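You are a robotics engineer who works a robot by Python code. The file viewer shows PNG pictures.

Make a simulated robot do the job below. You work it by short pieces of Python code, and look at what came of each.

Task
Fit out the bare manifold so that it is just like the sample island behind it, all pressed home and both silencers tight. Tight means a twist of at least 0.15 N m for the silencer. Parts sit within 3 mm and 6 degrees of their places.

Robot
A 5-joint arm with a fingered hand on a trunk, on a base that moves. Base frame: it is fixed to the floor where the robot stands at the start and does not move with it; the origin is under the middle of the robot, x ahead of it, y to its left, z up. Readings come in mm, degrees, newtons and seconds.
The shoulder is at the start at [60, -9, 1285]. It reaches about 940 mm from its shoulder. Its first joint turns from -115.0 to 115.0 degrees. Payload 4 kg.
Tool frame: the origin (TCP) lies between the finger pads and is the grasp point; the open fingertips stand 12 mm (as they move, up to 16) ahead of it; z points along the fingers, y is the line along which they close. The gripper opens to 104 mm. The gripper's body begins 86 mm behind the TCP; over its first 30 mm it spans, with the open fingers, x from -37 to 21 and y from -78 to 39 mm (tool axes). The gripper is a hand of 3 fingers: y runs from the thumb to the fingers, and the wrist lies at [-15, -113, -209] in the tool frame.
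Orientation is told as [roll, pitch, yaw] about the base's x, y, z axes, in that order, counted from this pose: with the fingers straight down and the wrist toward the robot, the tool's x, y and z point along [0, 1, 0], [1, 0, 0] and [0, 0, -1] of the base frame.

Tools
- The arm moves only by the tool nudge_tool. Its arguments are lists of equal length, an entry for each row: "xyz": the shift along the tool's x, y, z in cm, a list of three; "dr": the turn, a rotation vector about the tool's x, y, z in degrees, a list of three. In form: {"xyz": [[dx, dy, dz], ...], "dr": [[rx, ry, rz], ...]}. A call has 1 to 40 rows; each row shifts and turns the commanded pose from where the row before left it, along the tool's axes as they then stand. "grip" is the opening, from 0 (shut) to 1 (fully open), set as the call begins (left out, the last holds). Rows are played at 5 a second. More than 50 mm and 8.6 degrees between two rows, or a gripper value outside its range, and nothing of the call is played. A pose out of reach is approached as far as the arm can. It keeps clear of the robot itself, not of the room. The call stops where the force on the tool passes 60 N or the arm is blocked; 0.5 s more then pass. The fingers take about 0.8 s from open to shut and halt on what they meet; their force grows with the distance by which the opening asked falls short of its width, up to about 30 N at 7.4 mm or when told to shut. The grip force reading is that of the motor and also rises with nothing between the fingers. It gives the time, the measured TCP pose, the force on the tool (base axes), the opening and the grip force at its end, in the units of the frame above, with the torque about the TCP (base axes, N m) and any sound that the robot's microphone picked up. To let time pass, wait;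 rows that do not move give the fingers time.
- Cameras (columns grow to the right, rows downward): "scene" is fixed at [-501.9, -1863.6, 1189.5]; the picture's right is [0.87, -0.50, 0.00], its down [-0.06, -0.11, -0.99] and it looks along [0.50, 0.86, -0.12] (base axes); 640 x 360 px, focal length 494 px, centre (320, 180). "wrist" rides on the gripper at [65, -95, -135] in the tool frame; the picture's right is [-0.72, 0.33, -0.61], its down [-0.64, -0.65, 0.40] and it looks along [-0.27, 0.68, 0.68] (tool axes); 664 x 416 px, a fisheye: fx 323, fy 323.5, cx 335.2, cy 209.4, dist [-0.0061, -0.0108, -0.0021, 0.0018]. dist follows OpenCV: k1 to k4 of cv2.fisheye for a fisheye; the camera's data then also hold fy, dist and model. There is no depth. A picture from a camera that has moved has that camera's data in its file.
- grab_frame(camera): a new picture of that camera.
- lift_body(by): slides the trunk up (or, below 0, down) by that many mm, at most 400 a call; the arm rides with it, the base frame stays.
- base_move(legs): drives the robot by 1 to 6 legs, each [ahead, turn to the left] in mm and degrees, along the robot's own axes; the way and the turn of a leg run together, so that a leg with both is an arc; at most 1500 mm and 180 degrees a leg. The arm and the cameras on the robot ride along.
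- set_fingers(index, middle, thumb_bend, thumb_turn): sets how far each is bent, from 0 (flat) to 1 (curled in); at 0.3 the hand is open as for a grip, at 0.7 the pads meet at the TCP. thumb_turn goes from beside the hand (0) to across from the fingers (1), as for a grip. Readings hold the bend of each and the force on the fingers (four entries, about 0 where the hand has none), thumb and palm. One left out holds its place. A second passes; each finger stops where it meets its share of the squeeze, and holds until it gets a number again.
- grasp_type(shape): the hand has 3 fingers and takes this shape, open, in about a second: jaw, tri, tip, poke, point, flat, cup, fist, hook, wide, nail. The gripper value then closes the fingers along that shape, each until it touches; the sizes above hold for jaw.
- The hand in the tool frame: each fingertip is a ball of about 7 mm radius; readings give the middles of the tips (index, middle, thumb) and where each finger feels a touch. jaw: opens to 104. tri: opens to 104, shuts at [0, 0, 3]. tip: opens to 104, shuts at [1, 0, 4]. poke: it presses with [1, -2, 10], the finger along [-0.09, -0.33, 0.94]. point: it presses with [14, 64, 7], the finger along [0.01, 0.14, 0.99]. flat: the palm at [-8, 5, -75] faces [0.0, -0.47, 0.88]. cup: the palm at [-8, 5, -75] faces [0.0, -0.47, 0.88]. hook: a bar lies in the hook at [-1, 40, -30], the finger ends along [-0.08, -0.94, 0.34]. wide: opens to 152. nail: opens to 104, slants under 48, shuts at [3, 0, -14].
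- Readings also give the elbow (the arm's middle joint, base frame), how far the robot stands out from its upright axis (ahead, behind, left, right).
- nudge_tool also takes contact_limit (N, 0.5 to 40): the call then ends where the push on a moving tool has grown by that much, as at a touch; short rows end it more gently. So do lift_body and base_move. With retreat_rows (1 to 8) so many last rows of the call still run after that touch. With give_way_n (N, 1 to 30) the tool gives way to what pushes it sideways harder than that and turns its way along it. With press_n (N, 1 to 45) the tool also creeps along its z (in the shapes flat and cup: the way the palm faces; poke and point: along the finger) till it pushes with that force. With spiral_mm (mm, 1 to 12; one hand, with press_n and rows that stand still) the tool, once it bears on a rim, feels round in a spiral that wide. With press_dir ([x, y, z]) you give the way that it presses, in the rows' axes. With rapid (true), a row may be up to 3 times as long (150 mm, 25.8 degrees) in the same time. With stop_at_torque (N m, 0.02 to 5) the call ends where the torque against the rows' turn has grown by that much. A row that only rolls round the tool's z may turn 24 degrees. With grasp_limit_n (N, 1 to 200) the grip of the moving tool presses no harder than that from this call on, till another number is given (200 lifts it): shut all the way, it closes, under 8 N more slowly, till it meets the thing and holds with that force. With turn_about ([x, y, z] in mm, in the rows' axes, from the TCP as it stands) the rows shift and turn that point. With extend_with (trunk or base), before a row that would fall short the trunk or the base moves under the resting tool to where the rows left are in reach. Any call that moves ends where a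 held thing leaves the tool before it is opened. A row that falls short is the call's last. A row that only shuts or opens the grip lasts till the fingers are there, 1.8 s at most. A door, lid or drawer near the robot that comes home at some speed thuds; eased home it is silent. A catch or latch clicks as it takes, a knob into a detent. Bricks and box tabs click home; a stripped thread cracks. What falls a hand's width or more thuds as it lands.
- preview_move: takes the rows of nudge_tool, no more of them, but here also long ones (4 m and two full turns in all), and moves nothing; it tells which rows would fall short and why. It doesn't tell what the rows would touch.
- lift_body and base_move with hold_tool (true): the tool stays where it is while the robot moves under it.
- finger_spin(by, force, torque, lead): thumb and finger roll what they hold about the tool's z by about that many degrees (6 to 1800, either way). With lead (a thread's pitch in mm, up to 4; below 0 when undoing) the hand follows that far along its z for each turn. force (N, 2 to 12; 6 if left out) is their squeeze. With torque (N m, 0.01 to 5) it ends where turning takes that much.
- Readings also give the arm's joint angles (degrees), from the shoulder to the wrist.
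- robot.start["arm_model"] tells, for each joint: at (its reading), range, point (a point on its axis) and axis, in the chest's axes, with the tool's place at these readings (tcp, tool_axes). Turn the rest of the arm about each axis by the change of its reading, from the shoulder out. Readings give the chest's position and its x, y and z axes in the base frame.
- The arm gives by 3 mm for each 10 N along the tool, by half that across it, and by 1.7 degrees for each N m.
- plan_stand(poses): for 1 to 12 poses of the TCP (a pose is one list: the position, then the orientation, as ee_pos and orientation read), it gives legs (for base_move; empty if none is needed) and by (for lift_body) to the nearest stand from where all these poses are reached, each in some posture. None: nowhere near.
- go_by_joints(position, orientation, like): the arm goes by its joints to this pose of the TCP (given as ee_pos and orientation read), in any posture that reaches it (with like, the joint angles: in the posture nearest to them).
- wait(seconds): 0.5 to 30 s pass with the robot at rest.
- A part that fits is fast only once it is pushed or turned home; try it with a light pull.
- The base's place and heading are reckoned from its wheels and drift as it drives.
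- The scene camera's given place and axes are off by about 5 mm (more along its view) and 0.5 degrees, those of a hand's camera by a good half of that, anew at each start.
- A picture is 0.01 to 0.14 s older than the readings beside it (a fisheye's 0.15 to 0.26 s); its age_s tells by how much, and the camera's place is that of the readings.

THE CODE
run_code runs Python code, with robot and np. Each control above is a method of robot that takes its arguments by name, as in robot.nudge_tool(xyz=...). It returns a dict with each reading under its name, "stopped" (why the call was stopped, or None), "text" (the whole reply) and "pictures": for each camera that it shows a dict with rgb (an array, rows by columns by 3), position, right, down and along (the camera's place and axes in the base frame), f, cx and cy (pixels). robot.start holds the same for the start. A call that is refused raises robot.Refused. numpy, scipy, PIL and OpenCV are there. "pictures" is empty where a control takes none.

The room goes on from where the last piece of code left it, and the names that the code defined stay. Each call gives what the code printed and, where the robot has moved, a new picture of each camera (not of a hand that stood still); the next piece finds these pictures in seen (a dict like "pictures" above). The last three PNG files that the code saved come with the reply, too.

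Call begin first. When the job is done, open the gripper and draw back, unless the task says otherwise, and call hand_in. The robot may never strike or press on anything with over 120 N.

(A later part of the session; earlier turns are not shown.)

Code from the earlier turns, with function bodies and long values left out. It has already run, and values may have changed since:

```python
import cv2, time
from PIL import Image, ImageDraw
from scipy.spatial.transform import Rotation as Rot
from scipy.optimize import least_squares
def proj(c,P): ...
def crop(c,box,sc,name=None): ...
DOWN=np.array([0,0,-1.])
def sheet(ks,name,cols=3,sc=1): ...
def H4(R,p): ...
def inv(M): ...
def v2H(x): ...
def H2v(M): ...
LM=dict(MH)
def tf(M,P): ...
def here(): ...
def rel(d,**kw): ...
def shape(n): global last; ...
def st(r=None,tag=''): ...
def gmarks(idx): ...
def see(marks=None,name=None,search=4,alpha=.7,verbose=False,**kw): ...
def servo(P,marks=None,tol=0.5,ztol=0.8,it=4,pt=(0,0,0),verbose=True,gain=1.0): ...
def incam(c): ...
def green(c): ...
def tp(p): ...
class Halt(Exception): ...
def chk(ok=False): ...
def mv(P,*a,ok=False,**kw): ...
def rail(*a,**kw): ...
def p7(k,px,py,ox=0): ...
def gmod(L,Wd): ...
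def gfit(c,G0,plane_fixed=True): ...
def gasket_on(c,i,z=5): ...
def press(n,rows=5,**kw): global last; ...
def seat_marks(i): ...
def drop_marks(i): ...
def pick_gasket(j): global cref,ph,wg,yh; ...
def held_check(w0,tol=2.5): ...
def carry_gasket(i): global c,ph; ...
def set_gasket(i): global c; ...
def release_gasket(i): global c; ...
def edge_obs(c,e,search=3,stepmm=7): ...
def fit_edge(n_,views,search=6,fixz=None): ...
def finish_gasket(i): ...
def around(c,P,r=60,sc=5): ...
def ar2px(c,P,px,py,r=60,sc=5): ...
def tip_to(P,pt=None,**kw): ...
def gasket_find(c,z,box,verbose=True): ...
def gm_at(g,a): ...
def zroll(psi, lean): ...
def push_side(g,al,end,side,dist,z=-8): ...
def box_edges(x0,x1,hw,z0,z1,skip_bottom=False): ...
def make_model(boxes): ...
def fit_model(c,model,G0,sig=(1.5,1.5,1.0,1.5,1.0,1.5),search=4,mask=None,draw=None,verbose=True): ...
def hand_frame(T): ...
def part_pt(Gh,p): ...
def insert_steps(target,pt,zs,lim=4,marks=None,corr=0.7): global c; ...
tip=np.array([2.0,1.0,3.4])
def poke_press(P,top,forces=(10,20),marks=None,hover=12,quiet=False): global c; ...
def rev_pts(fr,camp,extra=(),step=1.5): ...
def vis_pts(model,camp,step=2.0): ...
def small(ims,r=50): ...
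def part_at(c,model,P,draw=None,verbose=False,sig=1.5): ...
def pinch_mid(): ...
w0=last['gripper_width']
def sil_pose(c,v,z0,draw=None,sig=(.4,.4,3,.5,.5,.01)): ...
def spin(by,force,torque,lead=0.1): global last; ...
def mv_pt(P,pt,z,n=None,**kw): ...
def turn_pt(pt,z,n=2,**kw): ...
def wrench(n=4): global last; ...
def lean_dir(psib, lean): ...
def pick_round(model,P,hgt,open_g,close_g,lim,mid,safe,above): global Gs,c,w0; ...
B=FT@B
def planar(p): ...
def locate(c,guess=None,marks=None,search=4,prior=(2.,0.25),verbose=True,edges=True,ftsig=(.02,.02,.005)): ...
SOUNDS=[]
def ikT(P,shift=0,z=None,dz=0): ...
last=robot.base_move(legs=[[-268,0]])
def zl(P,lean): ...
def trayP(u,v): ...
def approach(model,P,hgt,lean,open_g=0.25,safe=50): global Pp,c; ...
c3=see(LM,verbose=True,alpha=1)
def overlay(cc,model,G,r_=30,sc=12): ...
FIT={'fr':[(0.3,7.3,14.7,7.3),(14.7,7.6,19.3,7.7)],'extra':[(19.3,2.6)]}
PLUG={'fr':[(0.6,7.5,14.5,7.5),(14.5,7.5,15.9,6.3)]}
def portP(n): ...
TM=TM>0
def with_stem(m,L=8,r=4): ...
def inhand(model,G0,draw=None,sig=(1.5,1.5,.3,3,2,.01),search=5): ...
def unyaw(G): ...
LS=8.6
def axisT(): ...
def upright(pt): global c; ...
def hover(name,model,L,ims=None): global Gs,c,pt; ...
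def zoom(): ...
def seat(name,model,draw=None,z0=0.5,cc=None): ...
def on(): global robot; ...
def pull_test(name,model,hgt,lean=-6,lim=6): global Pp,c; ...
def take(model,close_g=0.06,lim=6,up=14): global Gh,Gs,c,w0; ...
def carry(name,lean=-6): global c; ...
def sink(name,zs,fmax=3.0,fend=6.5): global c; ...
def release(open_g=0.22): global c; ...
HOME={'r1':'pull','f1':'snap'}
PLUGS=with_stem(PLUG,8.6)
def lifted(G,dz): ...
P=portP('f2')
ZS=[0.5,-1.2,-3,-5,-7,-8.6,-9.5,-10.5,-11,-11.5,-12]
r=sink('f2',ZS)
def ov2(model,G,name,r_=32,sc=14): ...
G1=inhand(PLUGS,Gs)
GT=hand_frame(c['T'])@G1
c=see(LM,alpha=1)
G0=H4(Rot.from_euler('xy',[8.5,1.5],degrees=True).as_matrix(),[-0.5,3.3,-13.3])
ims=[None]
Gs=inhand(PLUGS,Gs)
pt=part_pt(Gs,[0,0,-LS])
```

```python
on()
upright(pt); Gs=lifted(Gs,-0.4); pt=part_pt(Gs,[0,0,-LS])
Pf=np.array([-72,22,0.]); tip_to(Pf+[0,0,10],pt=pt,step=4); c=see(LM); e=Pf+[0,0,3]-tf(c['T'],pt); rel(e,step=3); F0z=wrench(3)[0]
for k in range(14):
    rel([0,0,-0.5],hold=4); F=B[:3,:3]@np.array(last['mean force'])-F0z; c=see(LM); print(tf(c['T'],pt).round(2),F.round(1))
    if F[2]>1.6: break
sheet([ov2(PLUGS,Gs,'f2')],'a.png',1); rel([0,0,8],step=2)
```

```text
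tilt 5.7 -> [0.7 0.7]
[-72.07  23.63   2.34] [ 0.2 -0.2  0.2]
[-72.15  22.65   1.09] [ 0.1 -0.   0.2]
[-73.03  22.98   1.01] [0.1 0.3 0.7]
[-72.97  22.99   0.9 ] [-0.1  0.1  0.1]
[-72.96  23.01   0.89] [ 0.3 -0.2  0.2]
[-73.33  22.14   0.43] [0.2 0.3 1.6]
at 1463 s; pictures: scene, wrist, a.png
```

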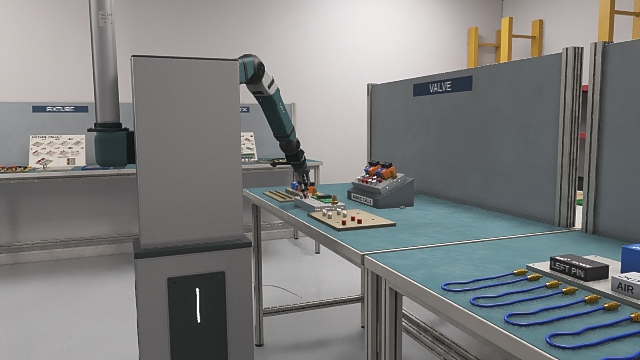

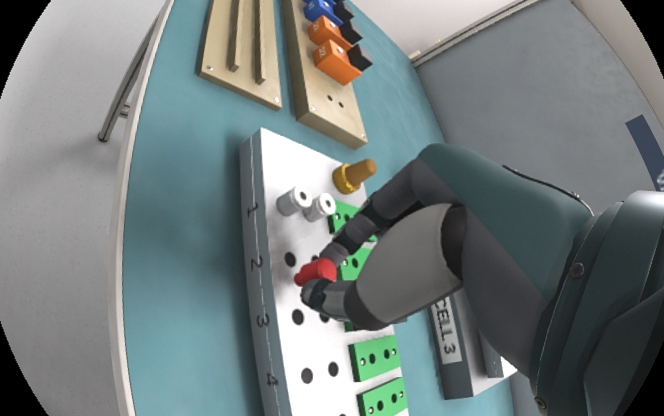

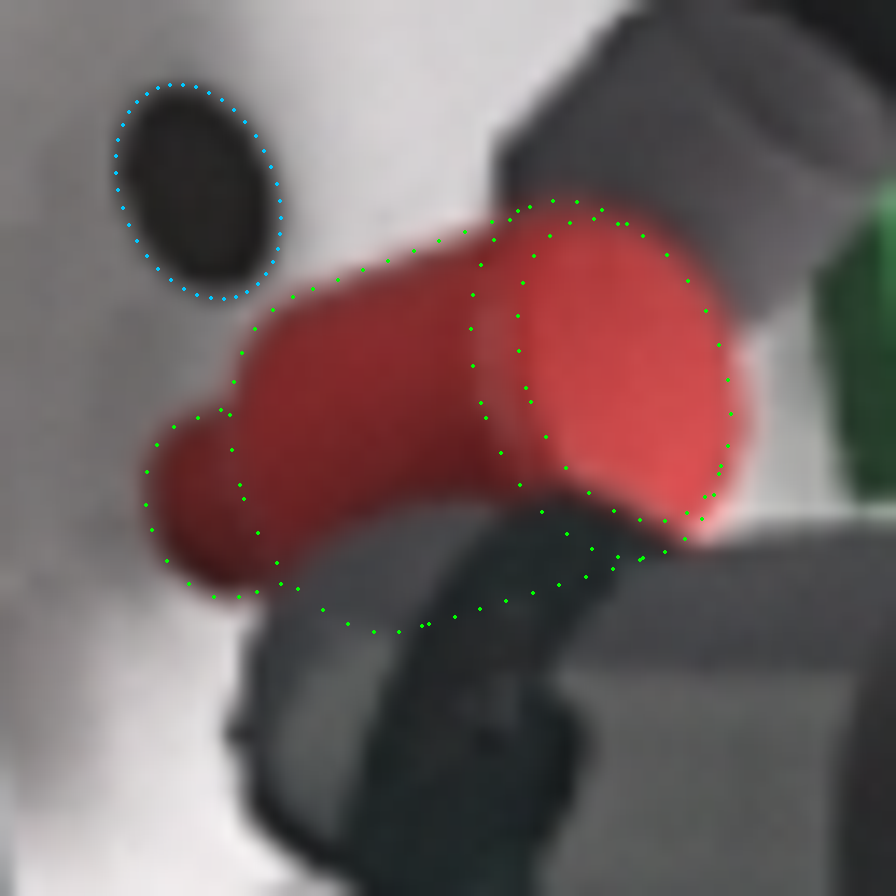

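```python
on()
c=see(LM); Gs=lifted(Gs,-0.9); Gs=fit_model(incam(c),PLUGS,Gs,sig=(1.5,1.5,.02,3,2,.01),search=2.5,mask=TM); pt=part_pt(Gs,[0,0,-LS]); print(np.degrees(axisT()[:2]))
tip_to(P+[0,0,8],pt=pt,step=4); c=servo(P+[0,0,2.0],LM,tol=.4,ztol=1,pt=pt,gain=.6); ims=[ov2(PLUGS,Gs,'f2',sc=10)]
r=sink('f2',[0.3,-1.2,-2.5],fmax=5); ims.append(ov2(PLUGS,Gs,'f2',sc=10)); print(r); st(); sheet(ims,'a.png',2)
```

```text
fit [-0.28, 3.42, -14.11, 8.62, 6.09, 0.25] n 74 / 125 med px 0.27 sd [0.15, 0.12, 0.02, 0.48, 0.62, 0.01]
[0.60704567 0.74423553]
  servo n 3 err [ 0.17  0.57 -5.89] ori [-8.7  -5.03 54.43]
  servo n 3 err [ 0.02  0.53 -3.73] ori [-8.68 -5.06 54.44]
  servo n 3 err [-0.33 -0.56 -1.01] ori [-8.67 -5.03 54.45]
  servo n 3 err [-0.18  0.37  0.22] ori [-8.64 -5.05 54.47]
  tip [0.08, -0.18, 0.45] F [-0.3  0.2 -0. ] w 10.9 None
  tip [-0.67, 0.34, -0.74] F [0.4 0.3 0.3] w 10.9 None
  tip [-0.3, 0.26, -2.16] F [-0.   0.1  2. ] w 8.9 None
stop
 pos [-70.8  35.8  20.9] ori [-8.6 -5.  54.4] F [ 0.4 -0.5  1.9] w 8.9 gf 6.0 ff [5.7, 0.0, 0.0, 0.1, 5.8, 0.0]  {'touch': [[1.4, 7.3, 3.9], None, [2.1, -8.5, 2.7]]}
at 1474 s; pictures: scene, wrist, a.png
```

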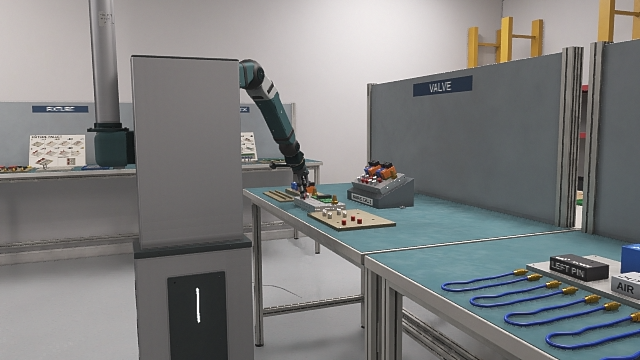

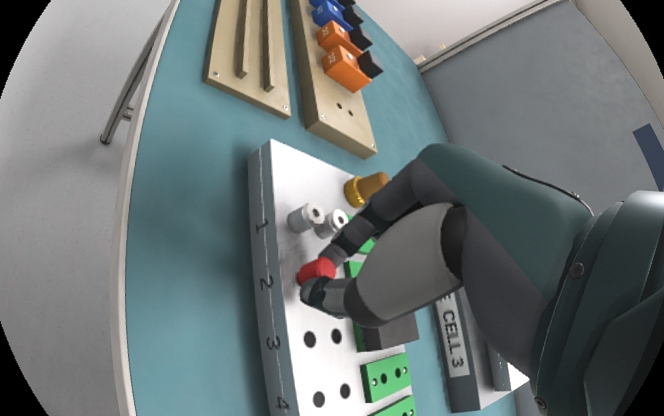

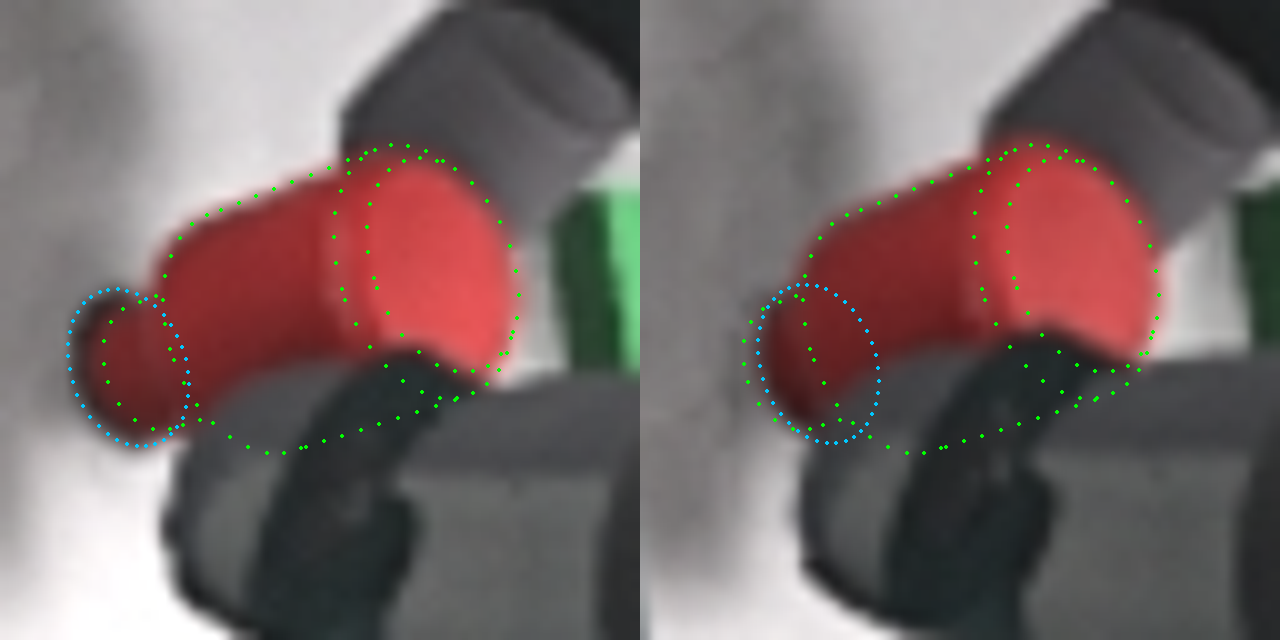

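```python
on()
w0=10.5
r=sink('f2',[-3.5,-5,-6.5,-8,-9,-10,-10.5,-11,-11.5],fmax=3.5,fend=4.5); ims=[ov2(PLUGS,Gs,'f2',sc=10)]; print(r); st(); sheet(ims,'a.png',1)
```

```text
tip [0.57, -0.05, -2.94] F [0.1 0.  0.8] w 8.9 None
  tip [-0.35, 1.13, -4.16] F [-0.1 -0.4  1.6] w 9.0 None
  tip [-0.35, 0.31, -5.28] F [0.8 0.3 3.7] w 9.0 None
stop
 pos [-71.   36.2  17.7] ori [-8.5 -5.3 54.5] F [0.5 0.3 6.3] w 9.0 gf 6.1 ff [6.7, 0.0, 0.0, 0.0, 5.8, 0.0]  {'touch': [[0.3, 7.5, 4.1], None, [1.6, -7.7, 2.4]]}
at 1480 s; pictures: scene, wrist, a.png
```

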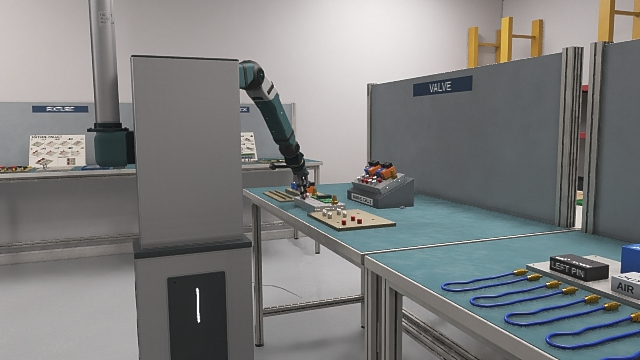

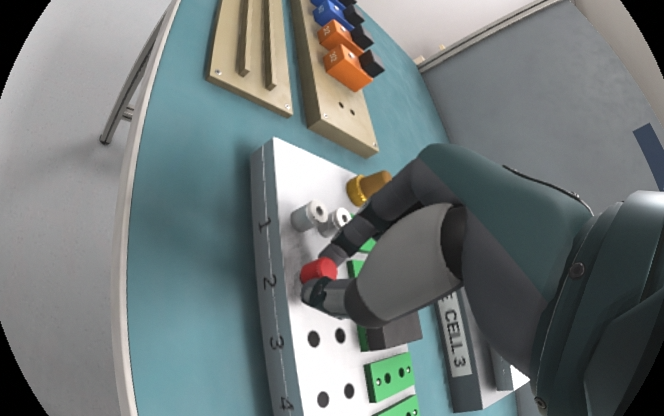

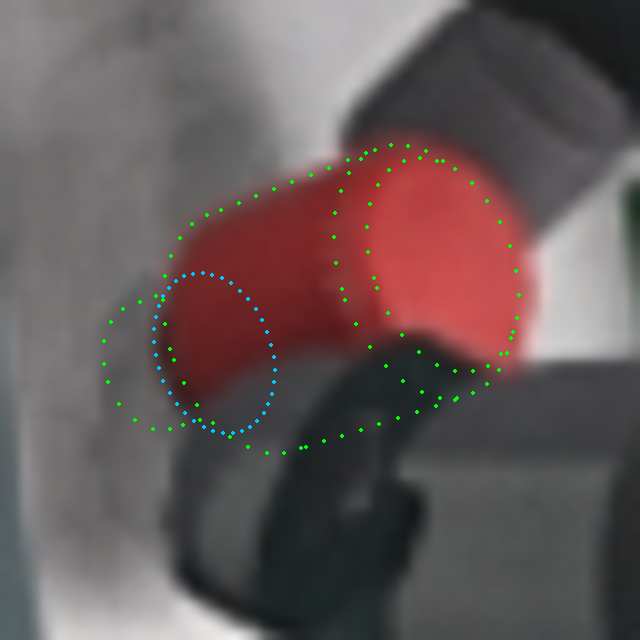

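```python
on()
release(0.21); mv(here()[:3,3],z=zl(P+[0,0,20],-3)); c=see(LM,alpha=1); ims=[None]
G=fit_model(c['cT'],PLUG,H4(np.eye(3),P+[0,0,3]),sig=(.3,.3,3,3,3,.01),draw=ims,search=5); sheet(ims[1:],'a.png',1)
```

```text
pos [-71.2  36.1  17.8] ori [-8.6 -5.  54.4] F [0.1 0.1 0.5] w 24.0 gf 0.1 ff [0.1, 0.1, 0.1, 0.1, 0.1, 0.0]  
fit [-71.32, 37.1, 2.57, -2.19, 6.17, 0.0] n 106 / 118 med px 0.23 sd [0.27, 0.13, 0.41, 0.65, 0.75, 0.01]
at 1486 s; pictures: scene, wrist, a.png
```

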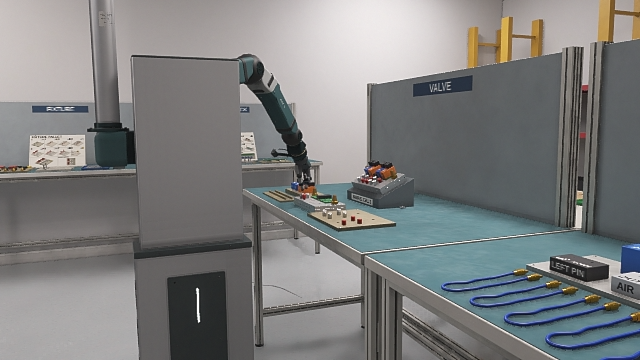

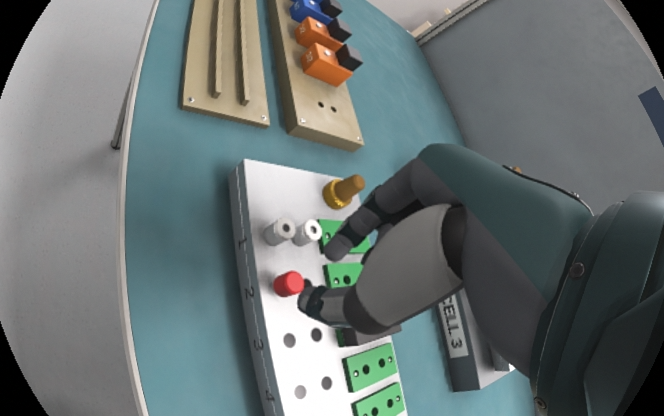

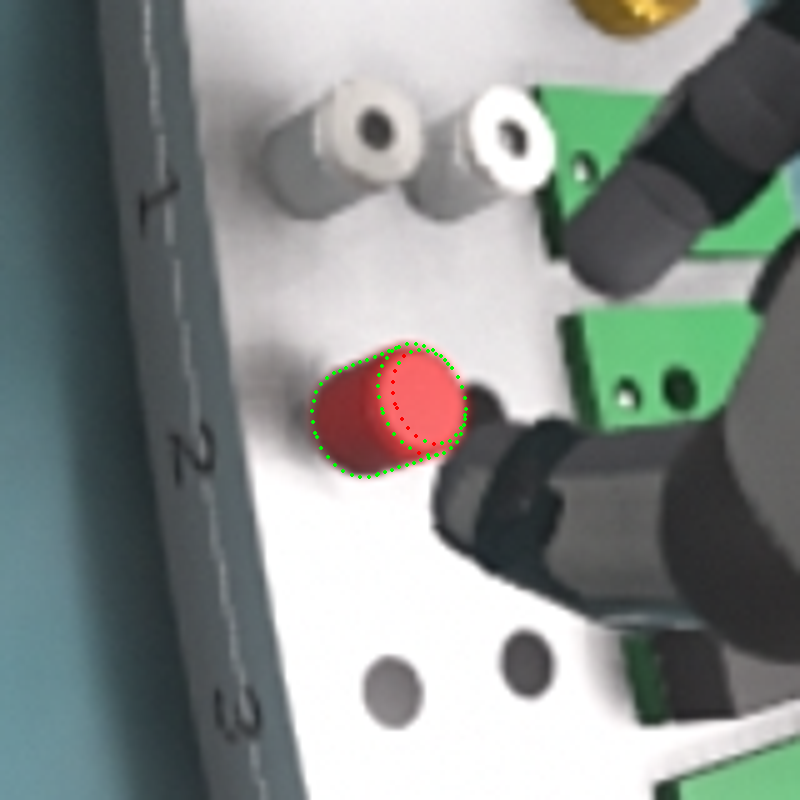

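```python
on()
shape('poke'); mv(here()[:3,3]+[0,0,5],z=DOWN)
poke_press([-70.8,37.2],19.5,forces=(6,10,15,22)); print(SOUNDS)
rel([-15,-25,15],step=10); c=see(LM,alpha=1); ims=[None]; print('base z',seat('f2',PLUG,ims)); 
G=fit_model(c['cT'],PLUG,H4(np.eye(3),P+[0,0,0]),sig=(.2,.2,3,3,3,.01),draw=ims,search=4); sheet(ims[1:],'a.png',2)
```

```text
pos [-70.6  34.4  30.5] ori [-0.8 -0.5 44.6] F [0.2 0.5 0.3] w 0.1 gf 0.1 ff [0.0, 0.0, 0.0, 0.1, 0.0, 0.1] STOP stopped in row 10: the force on the tool changed by as much as was asked; the commanded po 
   ('touch', True, [-70.6, 37.3, 29.6], np.float64(31.7))
   (6, 5.4, None, None, [-70.1, 36.7, 28.4], np.float64(30.7))
   (10, 10.4, None, None, [-70.7, 36.3, 27.2], np.float64(29.5))
   (15, 14.7, None, None, [-69.6, 37.0, 25.7], np.float64(29.0))
   (22, 22.5, None, None, [-68.1, 38.6, 27.4], np.float64(29.1))
[(1388.6, 'nudge_tool', 'snap')]
base z 1.78
fit [-71.11, 36.77, 1.0, 1.22, 6.01, -0.0] n 110 / 118 med px 0.26 sd [0.19, 0.12, 0.33, 0.66, 0.81, 0.01]
at 1507 s; pictures: scene, wrist, a.png
```

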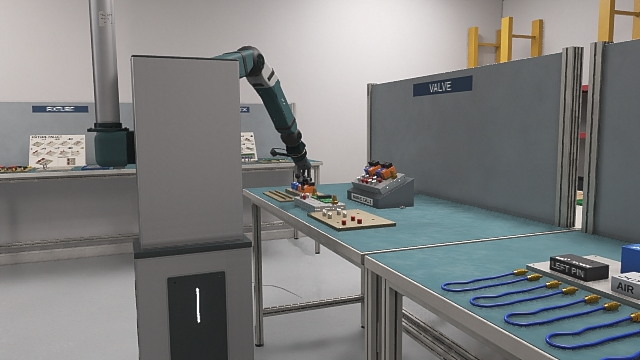

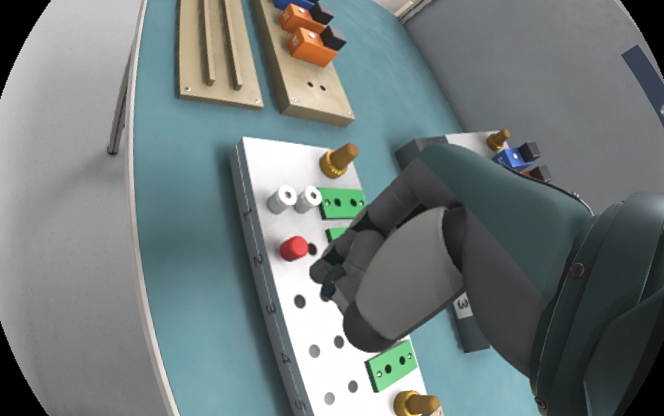

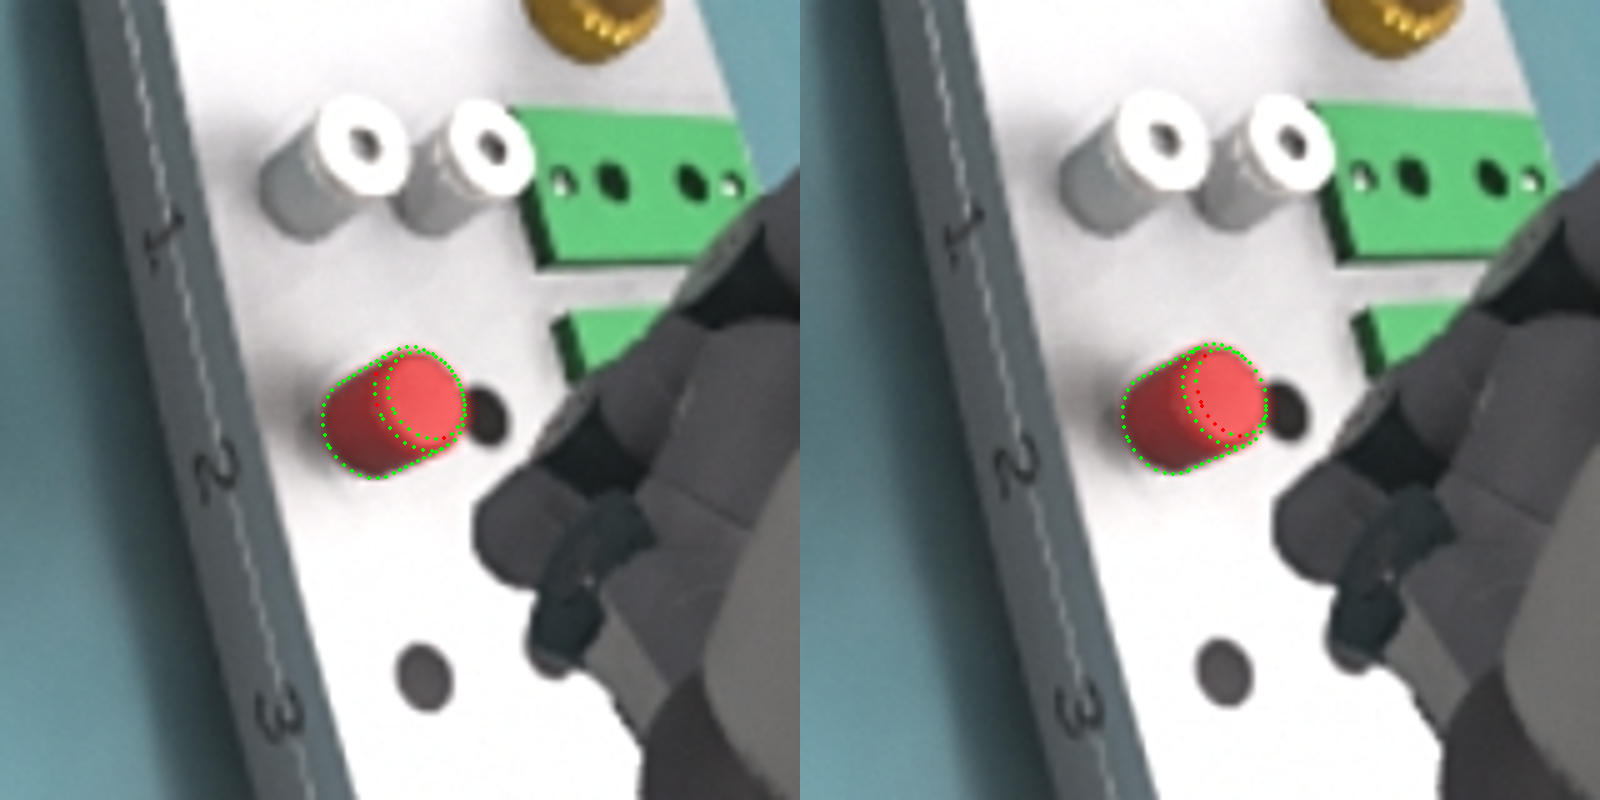

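```python
on()
def edge_match(c,model,G,sr,mask=None):
    img=cv2.GaussianBlur(c['rgb'].astype(np.float32),(0,0),0.6); P,D=vis_pts(model,tf(inv(G),c['position']))
    uv=proj(c,tf(G,P)); tg=proj(c,tf(G,P+D*.5))-uv; tg/=np.linalg.norm(tg,axis=1,keepdims=True); nn=np.c_[-tg[:,1],tg[:,0]]
    ds=np.arange(-sr-1,sr+1.01,.25)
    pr=sum(cv2.remap(img,*(np.float32(uv[:,None,k]+ds[None]*nn[:,None,k]+o*tg[:,None,k]) for k in (0,1)),cv2.INTER_CUBIC) for o in (-1,0,1))/3
    gm_=np.linalg.norm(np.gradient(pr,axis=1),axis=2)*4; wgt=np.exp(-.5*(ds/(sr*.9))**2); k=np.argmax((gm_*wgt)[:,3:-3],1)+3; I=np.arange(len(P))
    for _ in range(3): k=np.clip(k+(gm_[I,k+1]>gm_[I,k])-1*((gm_[I,k-1]>gm_[I,k])&(gm_[I,k-1]>=gm_[I,k+1])),2,len(ds)-3)
    den=gm_[I,k-1]-2*gm_[I,k]+gm_[I,k+1]; off=ds[k]+.25*.5*(gm_[I,k-1]-gm_[I,k+1])/np.where(den<0,den,-1e9)
    ok=(gm_[I,k]>6)&(k>3)&(k<len(ds)-4)
    if mask is not None: ok&=~mask[np.clip(uv[:,1].round().astype(int),0,415),np.clip(uv[:,0].round().astype(int),0,663)]
    return P[ok],(uv+off[:,None]*nn)[ok],nn[ok]
def fit_multi(cs,model,G0,sig,search=4,verbose=True):
    x=np.zeros(6); sig=np.array(sig,float)
    for it,sr in enumerate((search,2.5,1.8)):
        ms=[edge_match(cc,model,G0@v2H(x),sr) for cc in cs]
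        def f(x):
            G=G0@v2H(x); r=np.concatenate([((proj(cc,tf(G,m[0]))-m[1])*m[2]).sum(1) for cc,m in zip(cs,ms)])/.3; fs=2 if it else 4
            return np.r_[np.sign(r)*np.sqrt(np.log1p((r/fs)**2))*fs/2,x/sig]
        so=least_squares(f,x); x=so.x
    G=G0@v2H(x)
    if verbose: print('multi',H2v(G).round(2).tolist(),'med px',np.median(np.abs(so.fun[:-6])*.6).round(2),'sd',np.sqrt(np.diag(np.linalg.inv(so.jac.T@so.jac))).round(2).tolist())
    return G
CS=[c['cT']]
for Q in [(-70,-70,55),(-10,-50,60),(-130,-20,40)]:
    mv(Q,step=20); c=see(LM,alpha=1); CS.append(c['cT'])
G=fit_multi(CS,PLUG,H4(np.eye(3),P+[0,0,2]),(1,1,3,5,5,.01))
G2=fit_multi(CS,FIT,H4(np.eye(3),portP('f1')+[0,0,0]),(1,1,3,5,5,.01))
sheet([overlay(cc,PLUG,G,r_=27,sc=8) for cc in CS]+[crop(cc,tuple(np.r_[proj(cc,P+[0,0,10]).astype(int)-27,proj(cc,P+[0,0,10]).astype(int)+27]),8) for cc in CS],'a.png',4)
```

```text
multi [-73.01, 35.56, 3.77, -1.88, 4.29, -0.0] med px 0.31 sd [0.13, 0.11, 0.15, 0.42, 0.46, 0.01]
multi [-70.87, 74.15, -0.5, 1.19, -0.81, -0.0] med px 0.18 sd [0.12, 0.12, 0.15, 0.33, 0.34, 0.01]
at 1513 s; pictures: scene, wrist, a.png
```

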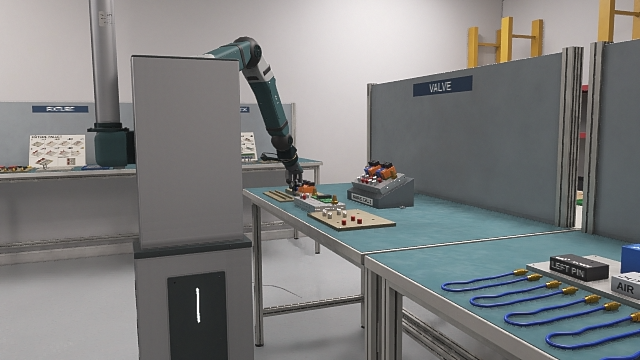

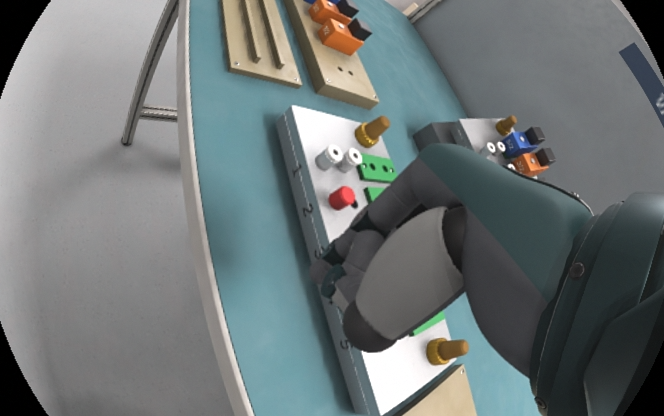

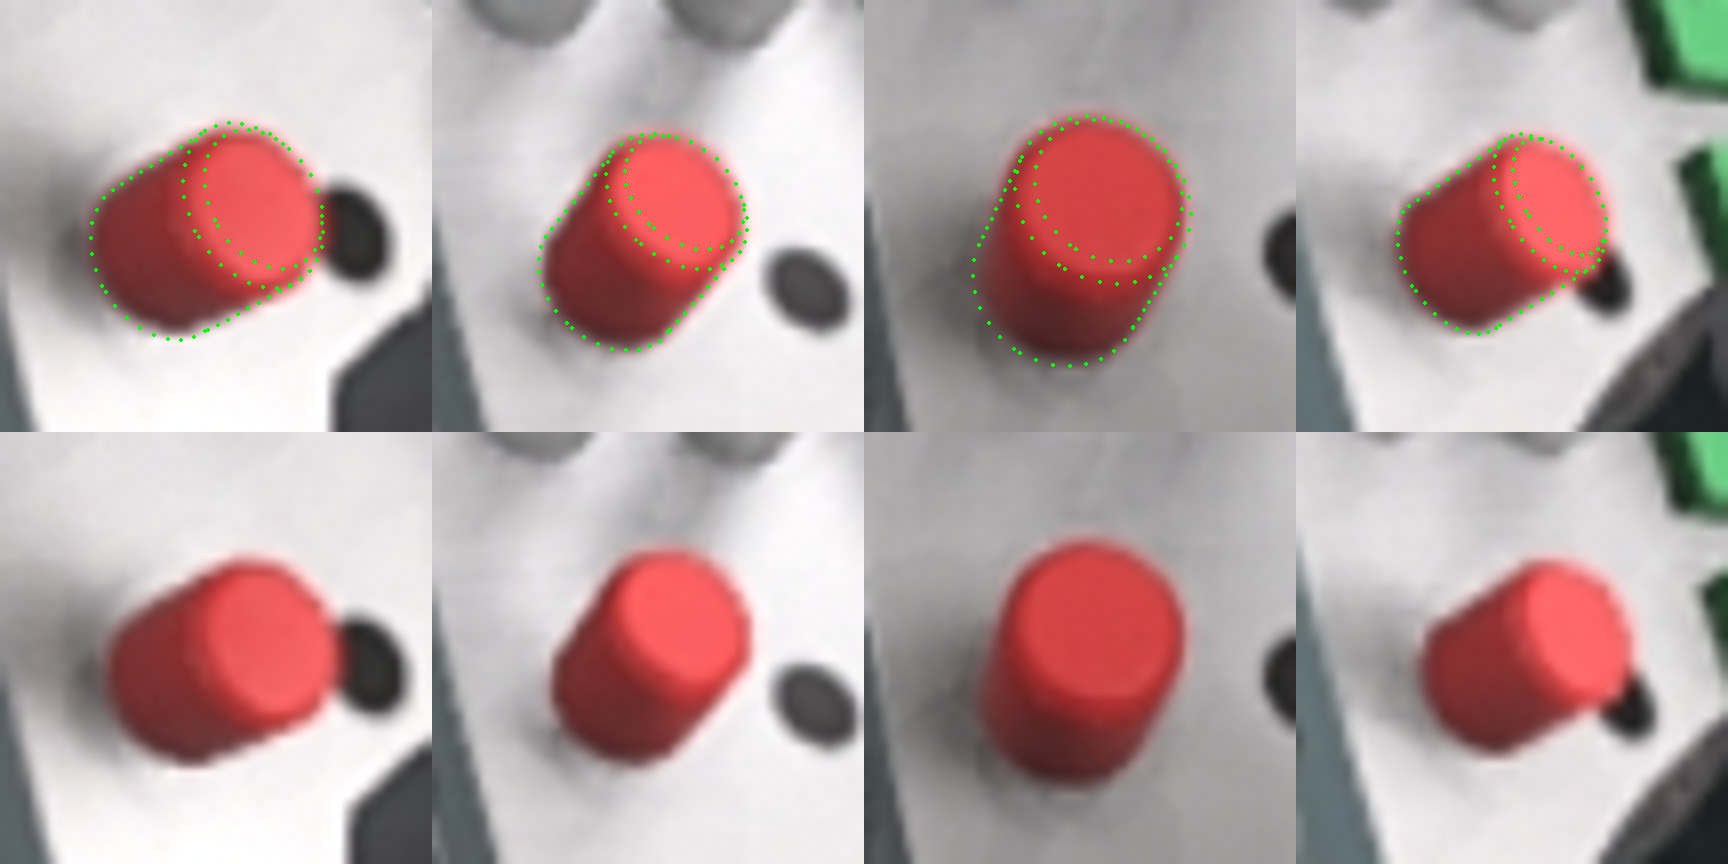

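```python
def red_contour(cc,Pc,r_=26,up=6):
    m=proj(cc,Pc).round().astype(int); a=cc['rgb'][max(m[1]-r_,0):m[1]+r_,max(m[0]-r_,0):m[0]+r_].astype(np.float32); o=np.array([max(m[0]-r_,0),max(m[1]-r_,0)])
    a=cv2.resize(a,None,fx=up,fy=up,interpolation=cv2.INTER_CUBIC); g=(a[...,0]-a[...,1])/(a[...,0]+a[...,1]+10)
    mk=(g>0.2).astype(np.uint8); n,lab=cv2.connectedComponents(mk); k=lab[int((m[1]-o[1]+.5)*up),int((m[0]-o[0]+.5)*up)]
    cs,_=cv2.findContours((lab==k).astype(np.uint8),cv2.RETR_EXTERNAL,cv2.CHAIN_APPROX_NONE); q=max(cs,key=len)[:,0,:]
    return (q+.5)/up-.5+o
ANG=np.linspace(0,2*np.pi,36,endpoint=False); DIRS=np.c_[np.cos(ANG),np.sin(ANG)]; A2=np.linspace(0,2*np.pi,90,endpoint=False)
def supp(cc,G,r,h,ch=1.2):
    pts=np.concatenate([np.c_[rr*np.cos(A2),rr*np.sin(A2),0*A2+z] for rr,z in ((r,0),(r,h-ch),(r-ch,h))]); return (proj(cc,tf(G,pts))@DIRS.T).max(0)
def fit_red(cs,P0,sig,r0=7.5,h0=15.3,verbose=True):
    S=[(red_contour(cc,P0+[0,0,8])@DIRS.T).max(0) for cc in cs]; sig=np.array(sig,float)
    def f(x):
        G=H4(np.eye(3),P0)@v2H(np.r_[x[:5],0]); return np.r_[np.concatenate([supp(cc,G,r0+x[5],h0+x[6])-s for cc,s in zip(cs,S)])/.5,x/sig]
    so=least_squares(f,np.zeros(7),loss='soft_l1'); x=so.x; G=H4(np.eye(3),P0)@v2H(np.r_[x[:5],0])
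    if verbose: print('red base',G[:3,3].round(2),'tilt',x[3:5].round(1),'r',(r0+x[5]).round(2),'h',(h0+x[6]).round(2),'top',tf(G,[0,0,h0+x[6]]).round(2),'rms px',(np.sqrt(np.mean(so.fun[:-7]**2))*.5).round(2),'sd',np.sqrt(np.diag(np.linalg.inv(so.jac.T@so.jac))).round(2))
    return G
fit_red(CS,P+[0,0,2],(2,2,4,6,6,1,4)); fit_red(CS,P+[0,0,2],(.2,.2,4,.3,.3,1,4))
for p in [(-95,-380),(-95,-430),(-40,-430)]: fit_red([c3['cT']],trayP(*p),(.5,.5,.3,.1,.1,1,4))
```

```text
red base [-71.8   36.59   4.73] tilt [ 6.9 -5.8] r 7.46 h 15.82 top [-73.4   34.7   20.36] rms px 0.44 sd [0.2  0.16 0.29 0.91 1.04 0.08 0.38]
red base [-72.35  36.15   4.61] tilt [ 2.3 -0.2] r 7.28 h 15.46 top [-72.41  35.53  20.05] rms px 0.55 sd [0.15 0.14 0.29 0.74 0.41 0.08 0.32]
red base [ -88.3  -363.04  -18.77] tilt [ 0. -0.] r 7.4 h 15.98 top [ -88.3  -363.05   -2.79] rms px 0.17 sd [0.3  0.21 0.28 0.1  0.1  0.17 0.51]
red base [ -87.98 -412.66  -18.82] tilt [-0.  0.] r 6.87 h 17.12 top [ -87.98 -412.66   -1.7 ] rms px 0.57 sd [0.33 0.32 0.28 0.1  0.1  0.22 0.54]
red base [ -32.51 -412.28  -18.7 ] tilt [ 0. -0.] r 7.16 h 16.28 top [ -32.51 -412.28   -2.42] rms px 0.14 sd [0.35 0.27 0.28 0.1  0.1  0.19 0.46]
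at 1513 s; pictures: none, as the robot has not moved
```

```python
on()
mv([-73,33,52],step=20); c=servo([-73.2,34.8,20.2+7+8],LM,tol=.6,ztol=2,pt=tip,verbose=False)
rel([0,0,-12],step=1.5,contact_limit=2,ok=True); c=see(LM,alpha=0); print(tf(c['T'],last['fingertips'][0]).round(1),c['T'][:3,3].round(1))
def press_move(d,n,rows=4,hold=3):
    global last
    dt=here()[:3,:3].T@np.array([d[0],d[1],0.])/10/rows
    last=robot.nudge_tool(xyz=[dt.tolist()]*rows+[[0,0,0]]*hold,dr=[[0,0,0]]*(rows+hold),press_n=n,press_dir=[0,0,1]); return last
press(6,6); 
for k in range(4):
    n0=len(SOUNDS); press_move([0.9,0.9],6); c=see(LM,alpha=0); print(k,tf(c['T'],last['fingertips'][0]).round(1),c['T'][:3,3].round(1),(B[:3,:3]@np.array(last['mean force'])).round(1),last['stopped'])
    if len(SOUNDS)>n0 or last['stopped'] or c['T'][2,3]<26.5: break
```

```text
pos [-70.6  34.2  31.9] ori [-1.  -0.4 44.9] F [-0.1 -1.   2.6] w 0.1 gf 0.1 ff [2.3, 0.0, 0.1, 0.0, 0.0, 0.0] STOP stopped in row 8: the force on the tool changed by as much as was asked; the commanded pos {'touch': [[5.3, 4.1, 11.3], None, None]}
[-72.3  34.7  26.9] [-71.3  34.   30.4]
0 [-70.5  35.4  26.9] [-69.9  34.6  30.2] [-0.2  0.1  6.4] None
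1 [-69.8  37.   26.4] [-69.  35.  30.] [-0.7  0.4  5.6] None
2 [-68.5  37.9  26. ] [-67.7  35.8  29.7] [-0.8  0.2  5.2] None
3 [-65.3  40.3  25. ] [-66.3  36.4  29.2] [-1.  -0.7  5.2] None
at 1530 s; pictures: scene, wrist
```

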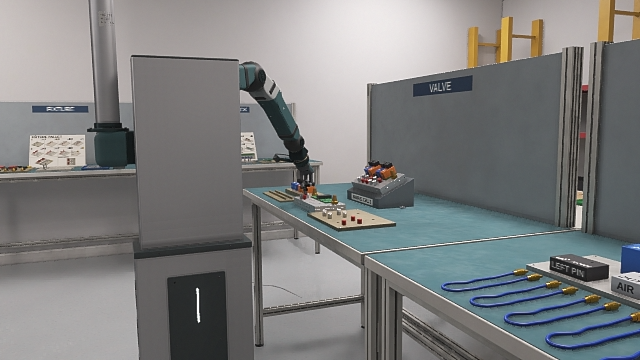

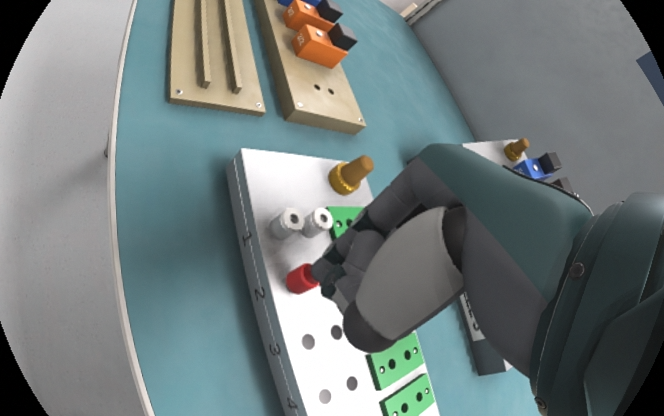

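```python
on()
z1=zoom(); rel([0,0,20],step=3)
def views(Qs):
    global c
    CS=[]
    for Q in Qs:
        mv(Q,step=20); c=see(LM,alpha=1); CS.append(c['cT'])
    return CS
CS=views([(-85,10,55),(-10,-50,60),(-130,-20,40)])
G=fit_red(CS,P+[0,0,3],(2,2,4,8,8,.05,.1),r0=7.4,h0=15.8); print('stem tip',tf(G,[0,0,-8.6]).round(2))
sheet([z1.resize((540,540))]+[crop(cc,tuple(np.r_[proj(cc,P+[0,0,10]).astype(int)-27,proj(cc,P+[0,0,10]).astype(int)+27]),10) for cc in CS],'a.png',2)
```

```text
red base [-70.44  37.68   4.01] tilt [1.5 0.5] r 7.59 h 15.89 top [-70.29  37.26  19.89] rms px 0.5 sd [0.24 0.19 0.25 1.23 1.44 0.08 0.14]
stem tip [-70.53  37.9   -4.59]
at 1537 s; pictures: scene, wrist, a.png
```

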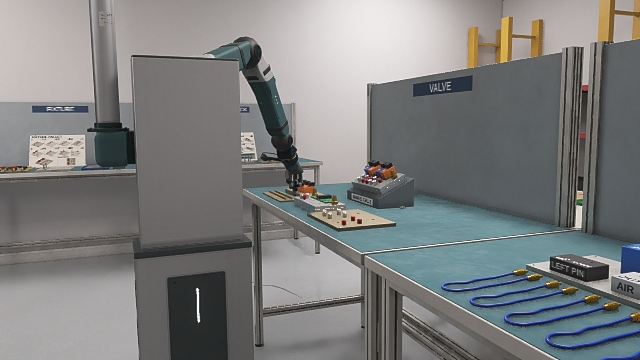

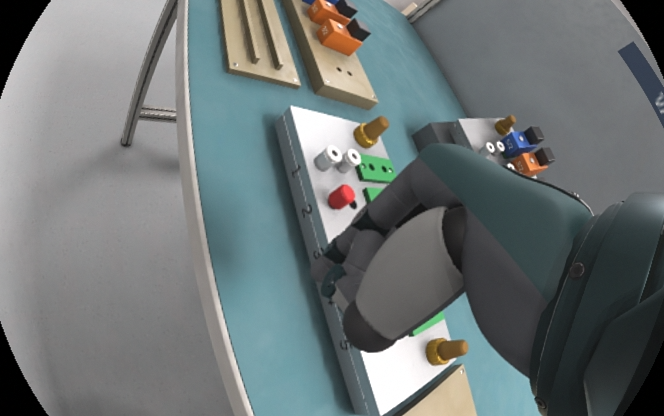

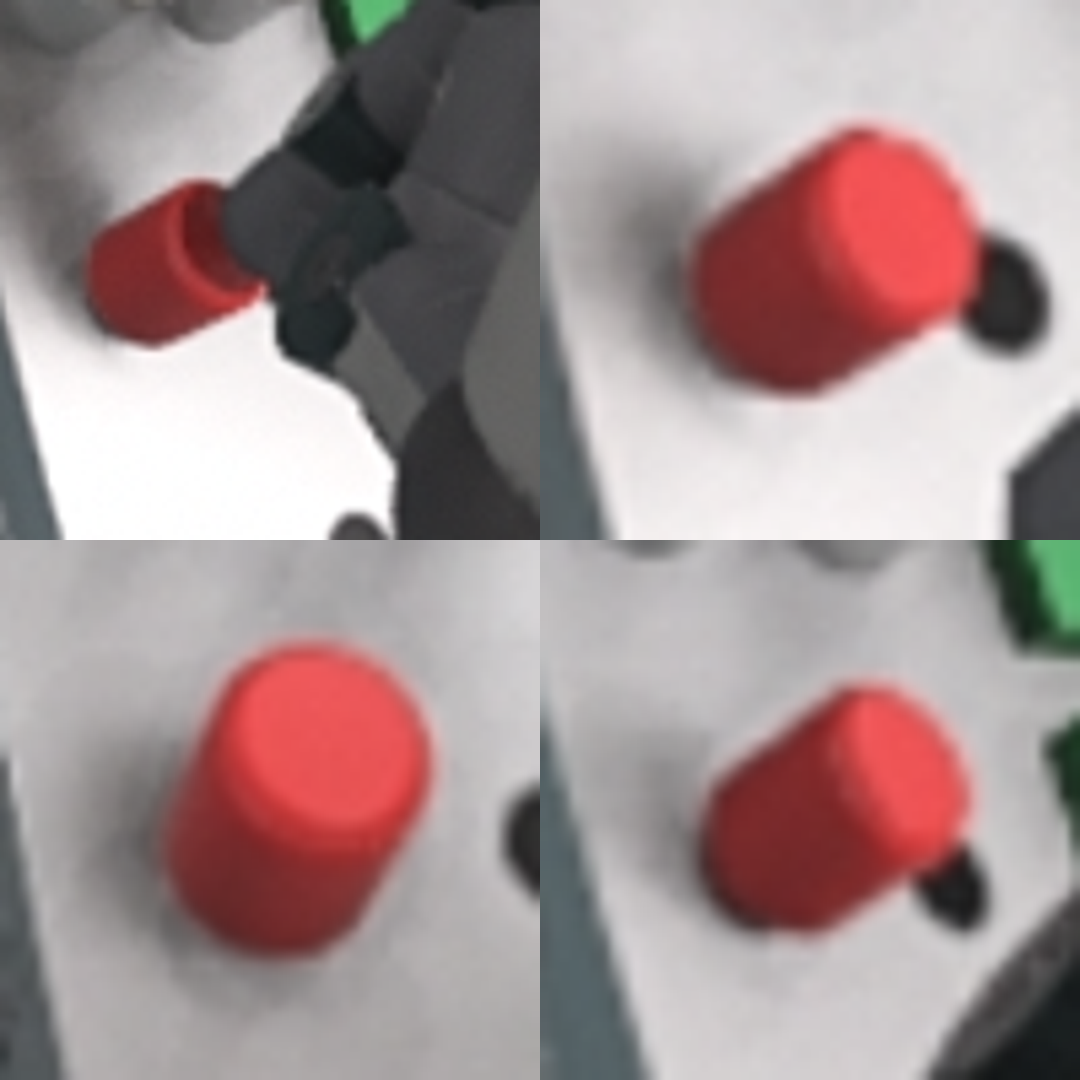

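```python
on()
def poke2(Pxy,top,forces,hover=8):
    global c
    if last['shape']!='poke': shape('poke')
    mv([Pxy[0]-1,Pxy[1]-1,max(top+32,here()[2,3])],z=DOWN,step=20); tip_to([Pxy[0],Pxy[1],top+7+hover+3],step=10)
    c=servo([Pxy[0],Pxy[1],top+7+hover],LM,tol=.6,ztol=2,pt=tip,verbose=False)
    rel([0,0,-hover-5],step=1.5,contact_limit=2,ok=True); c=see(LM,alpha=0); print('  touch',tf(c['T'],last['fingertips'][0]).round(1),c['T'][:3,3].round(1)); n0=len(SOUNDS)
    for n in forces:
        press(n,8); F=B[:3,:3]@np.array(last['mean force']); sp=last['stopped']; c=see(LM,alpha=0); print('  ',n,F.round(1),sp,tf(c['T'],last['fingertips'][0]).round(1),c['T'][:3,3].round(1))
        if sp or len(SOUNDS)>n0: break
    return len(SOUNDS)>n0
rel([0,0,15],step=10)
r=poke2([-70.8,37.1],19.9,(6,12,18,25,32)); sheet([zoom()],'a.png',1); rel([0,0,20],step=4)
```

```text
pos [-70.7  35.1  29.2] ori [-0.9 -0.3 44.8] F [1.  0.4 0.8] w 0.1 gf 0.2 ff [0.0, 0.1, 0.0, 0.0, 0.0, 0.0] STOP stopped in row 8: the force on the tool changed by as much as was asked; the commanded pos 
  touch [-71.7  36.1  26.9] [-70.2  35.1  29.9]
   6 [-0.3  0.2  5.6] None [-70.8  36.4  27.4] [-70.   35.5  29.5]
   12 [1.1 0.9 8.6] None [-77.6  32.5  25.5] [-68.4  35.8  23.7]
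   18 [ 1.2 -0.  16.9] None [-78.2  32.   25.9] [-68.3  36.1  23. ]
   25 [ 3.5 -1.2 23.2] None [-77.7  32.4  25. ] [-66.8  37.2  22.1]
   32 [ 4.9 -2.  30.3] None [-77.6  33.1  25.1] [-65.9  38.   21.2]
   HEARD (1560.2, 'nudge_tool', 'snap')
at 1560 s; pictures: scene, wrist, a.png
```

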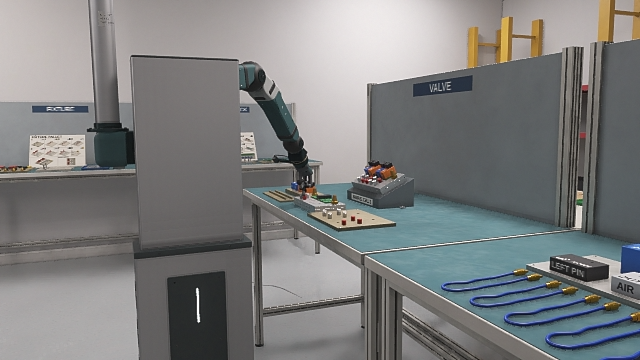

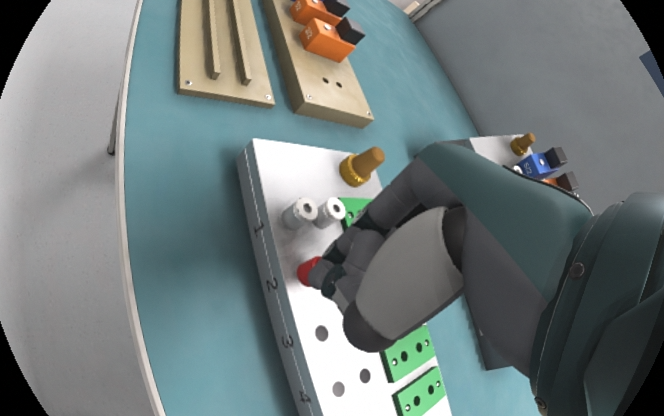

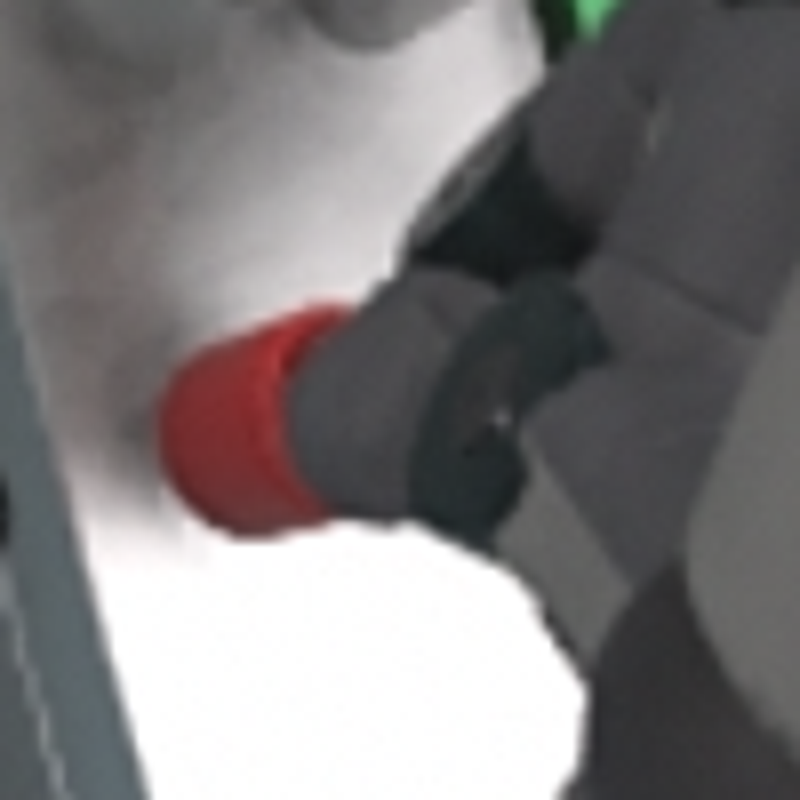

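```python
on()
st(); rel([0,0,15],step=4); st()
CS=views([(-85,10,55),(-10,-50,60),(-130,-20,40)])
G=fit_red(CS,P+[0,0,1],(2,2,4,8,8,.05,.1),r0=7.4,h0=15.8); print('stem tip',tf(G,[0,0,-8.6]).round(2))
sheet([crop(cc,tuple(np.r_[proj(cc,P+[0,0,10]).astype(int)-27,proj(cc,P+[0,0,10]).astype(int)+27]),10) for cc in CS],'a.png',3); print(SOUNDS)
```

```text
pos [-71.8  33.5  23.1] ori [-0.9 -0.3 44.7] F [-4.1 -3.7  4.4] w 0.1 gf 0.0 ff [6.6, 0.0, 0.0, 0.0, 0.0, 0.0]  {'touch': [[3.5, -2.2, 5.9], None, None], 'heard': 'snap'}
 pos [-69.3  34.7  35.8] ori [-0.9 -0.3 44.7] F [ 0.4 -0.1  0. ] w 0.1 gf 0.1 ff [0.1, 0.1, 0.1, 0.0, 0.0, 0.1]  
red base [-70.65  37.41   1.36] tilt [1.7 2.4] r 7.49 h 15.83 top [-69.99  36.95  17.17] rms px 0.44 sd [0.21 0.16 0.24 1.21 1.45 0.07 0.1 ]
stem tip [-71.01  37.66  -7.23]
[(1388.6, 'nudge_tool', 'snap'), (1560.2, 'nudge_tool', 'snap')]
at 1567 s; pictures: scene, wrist, a.png
```

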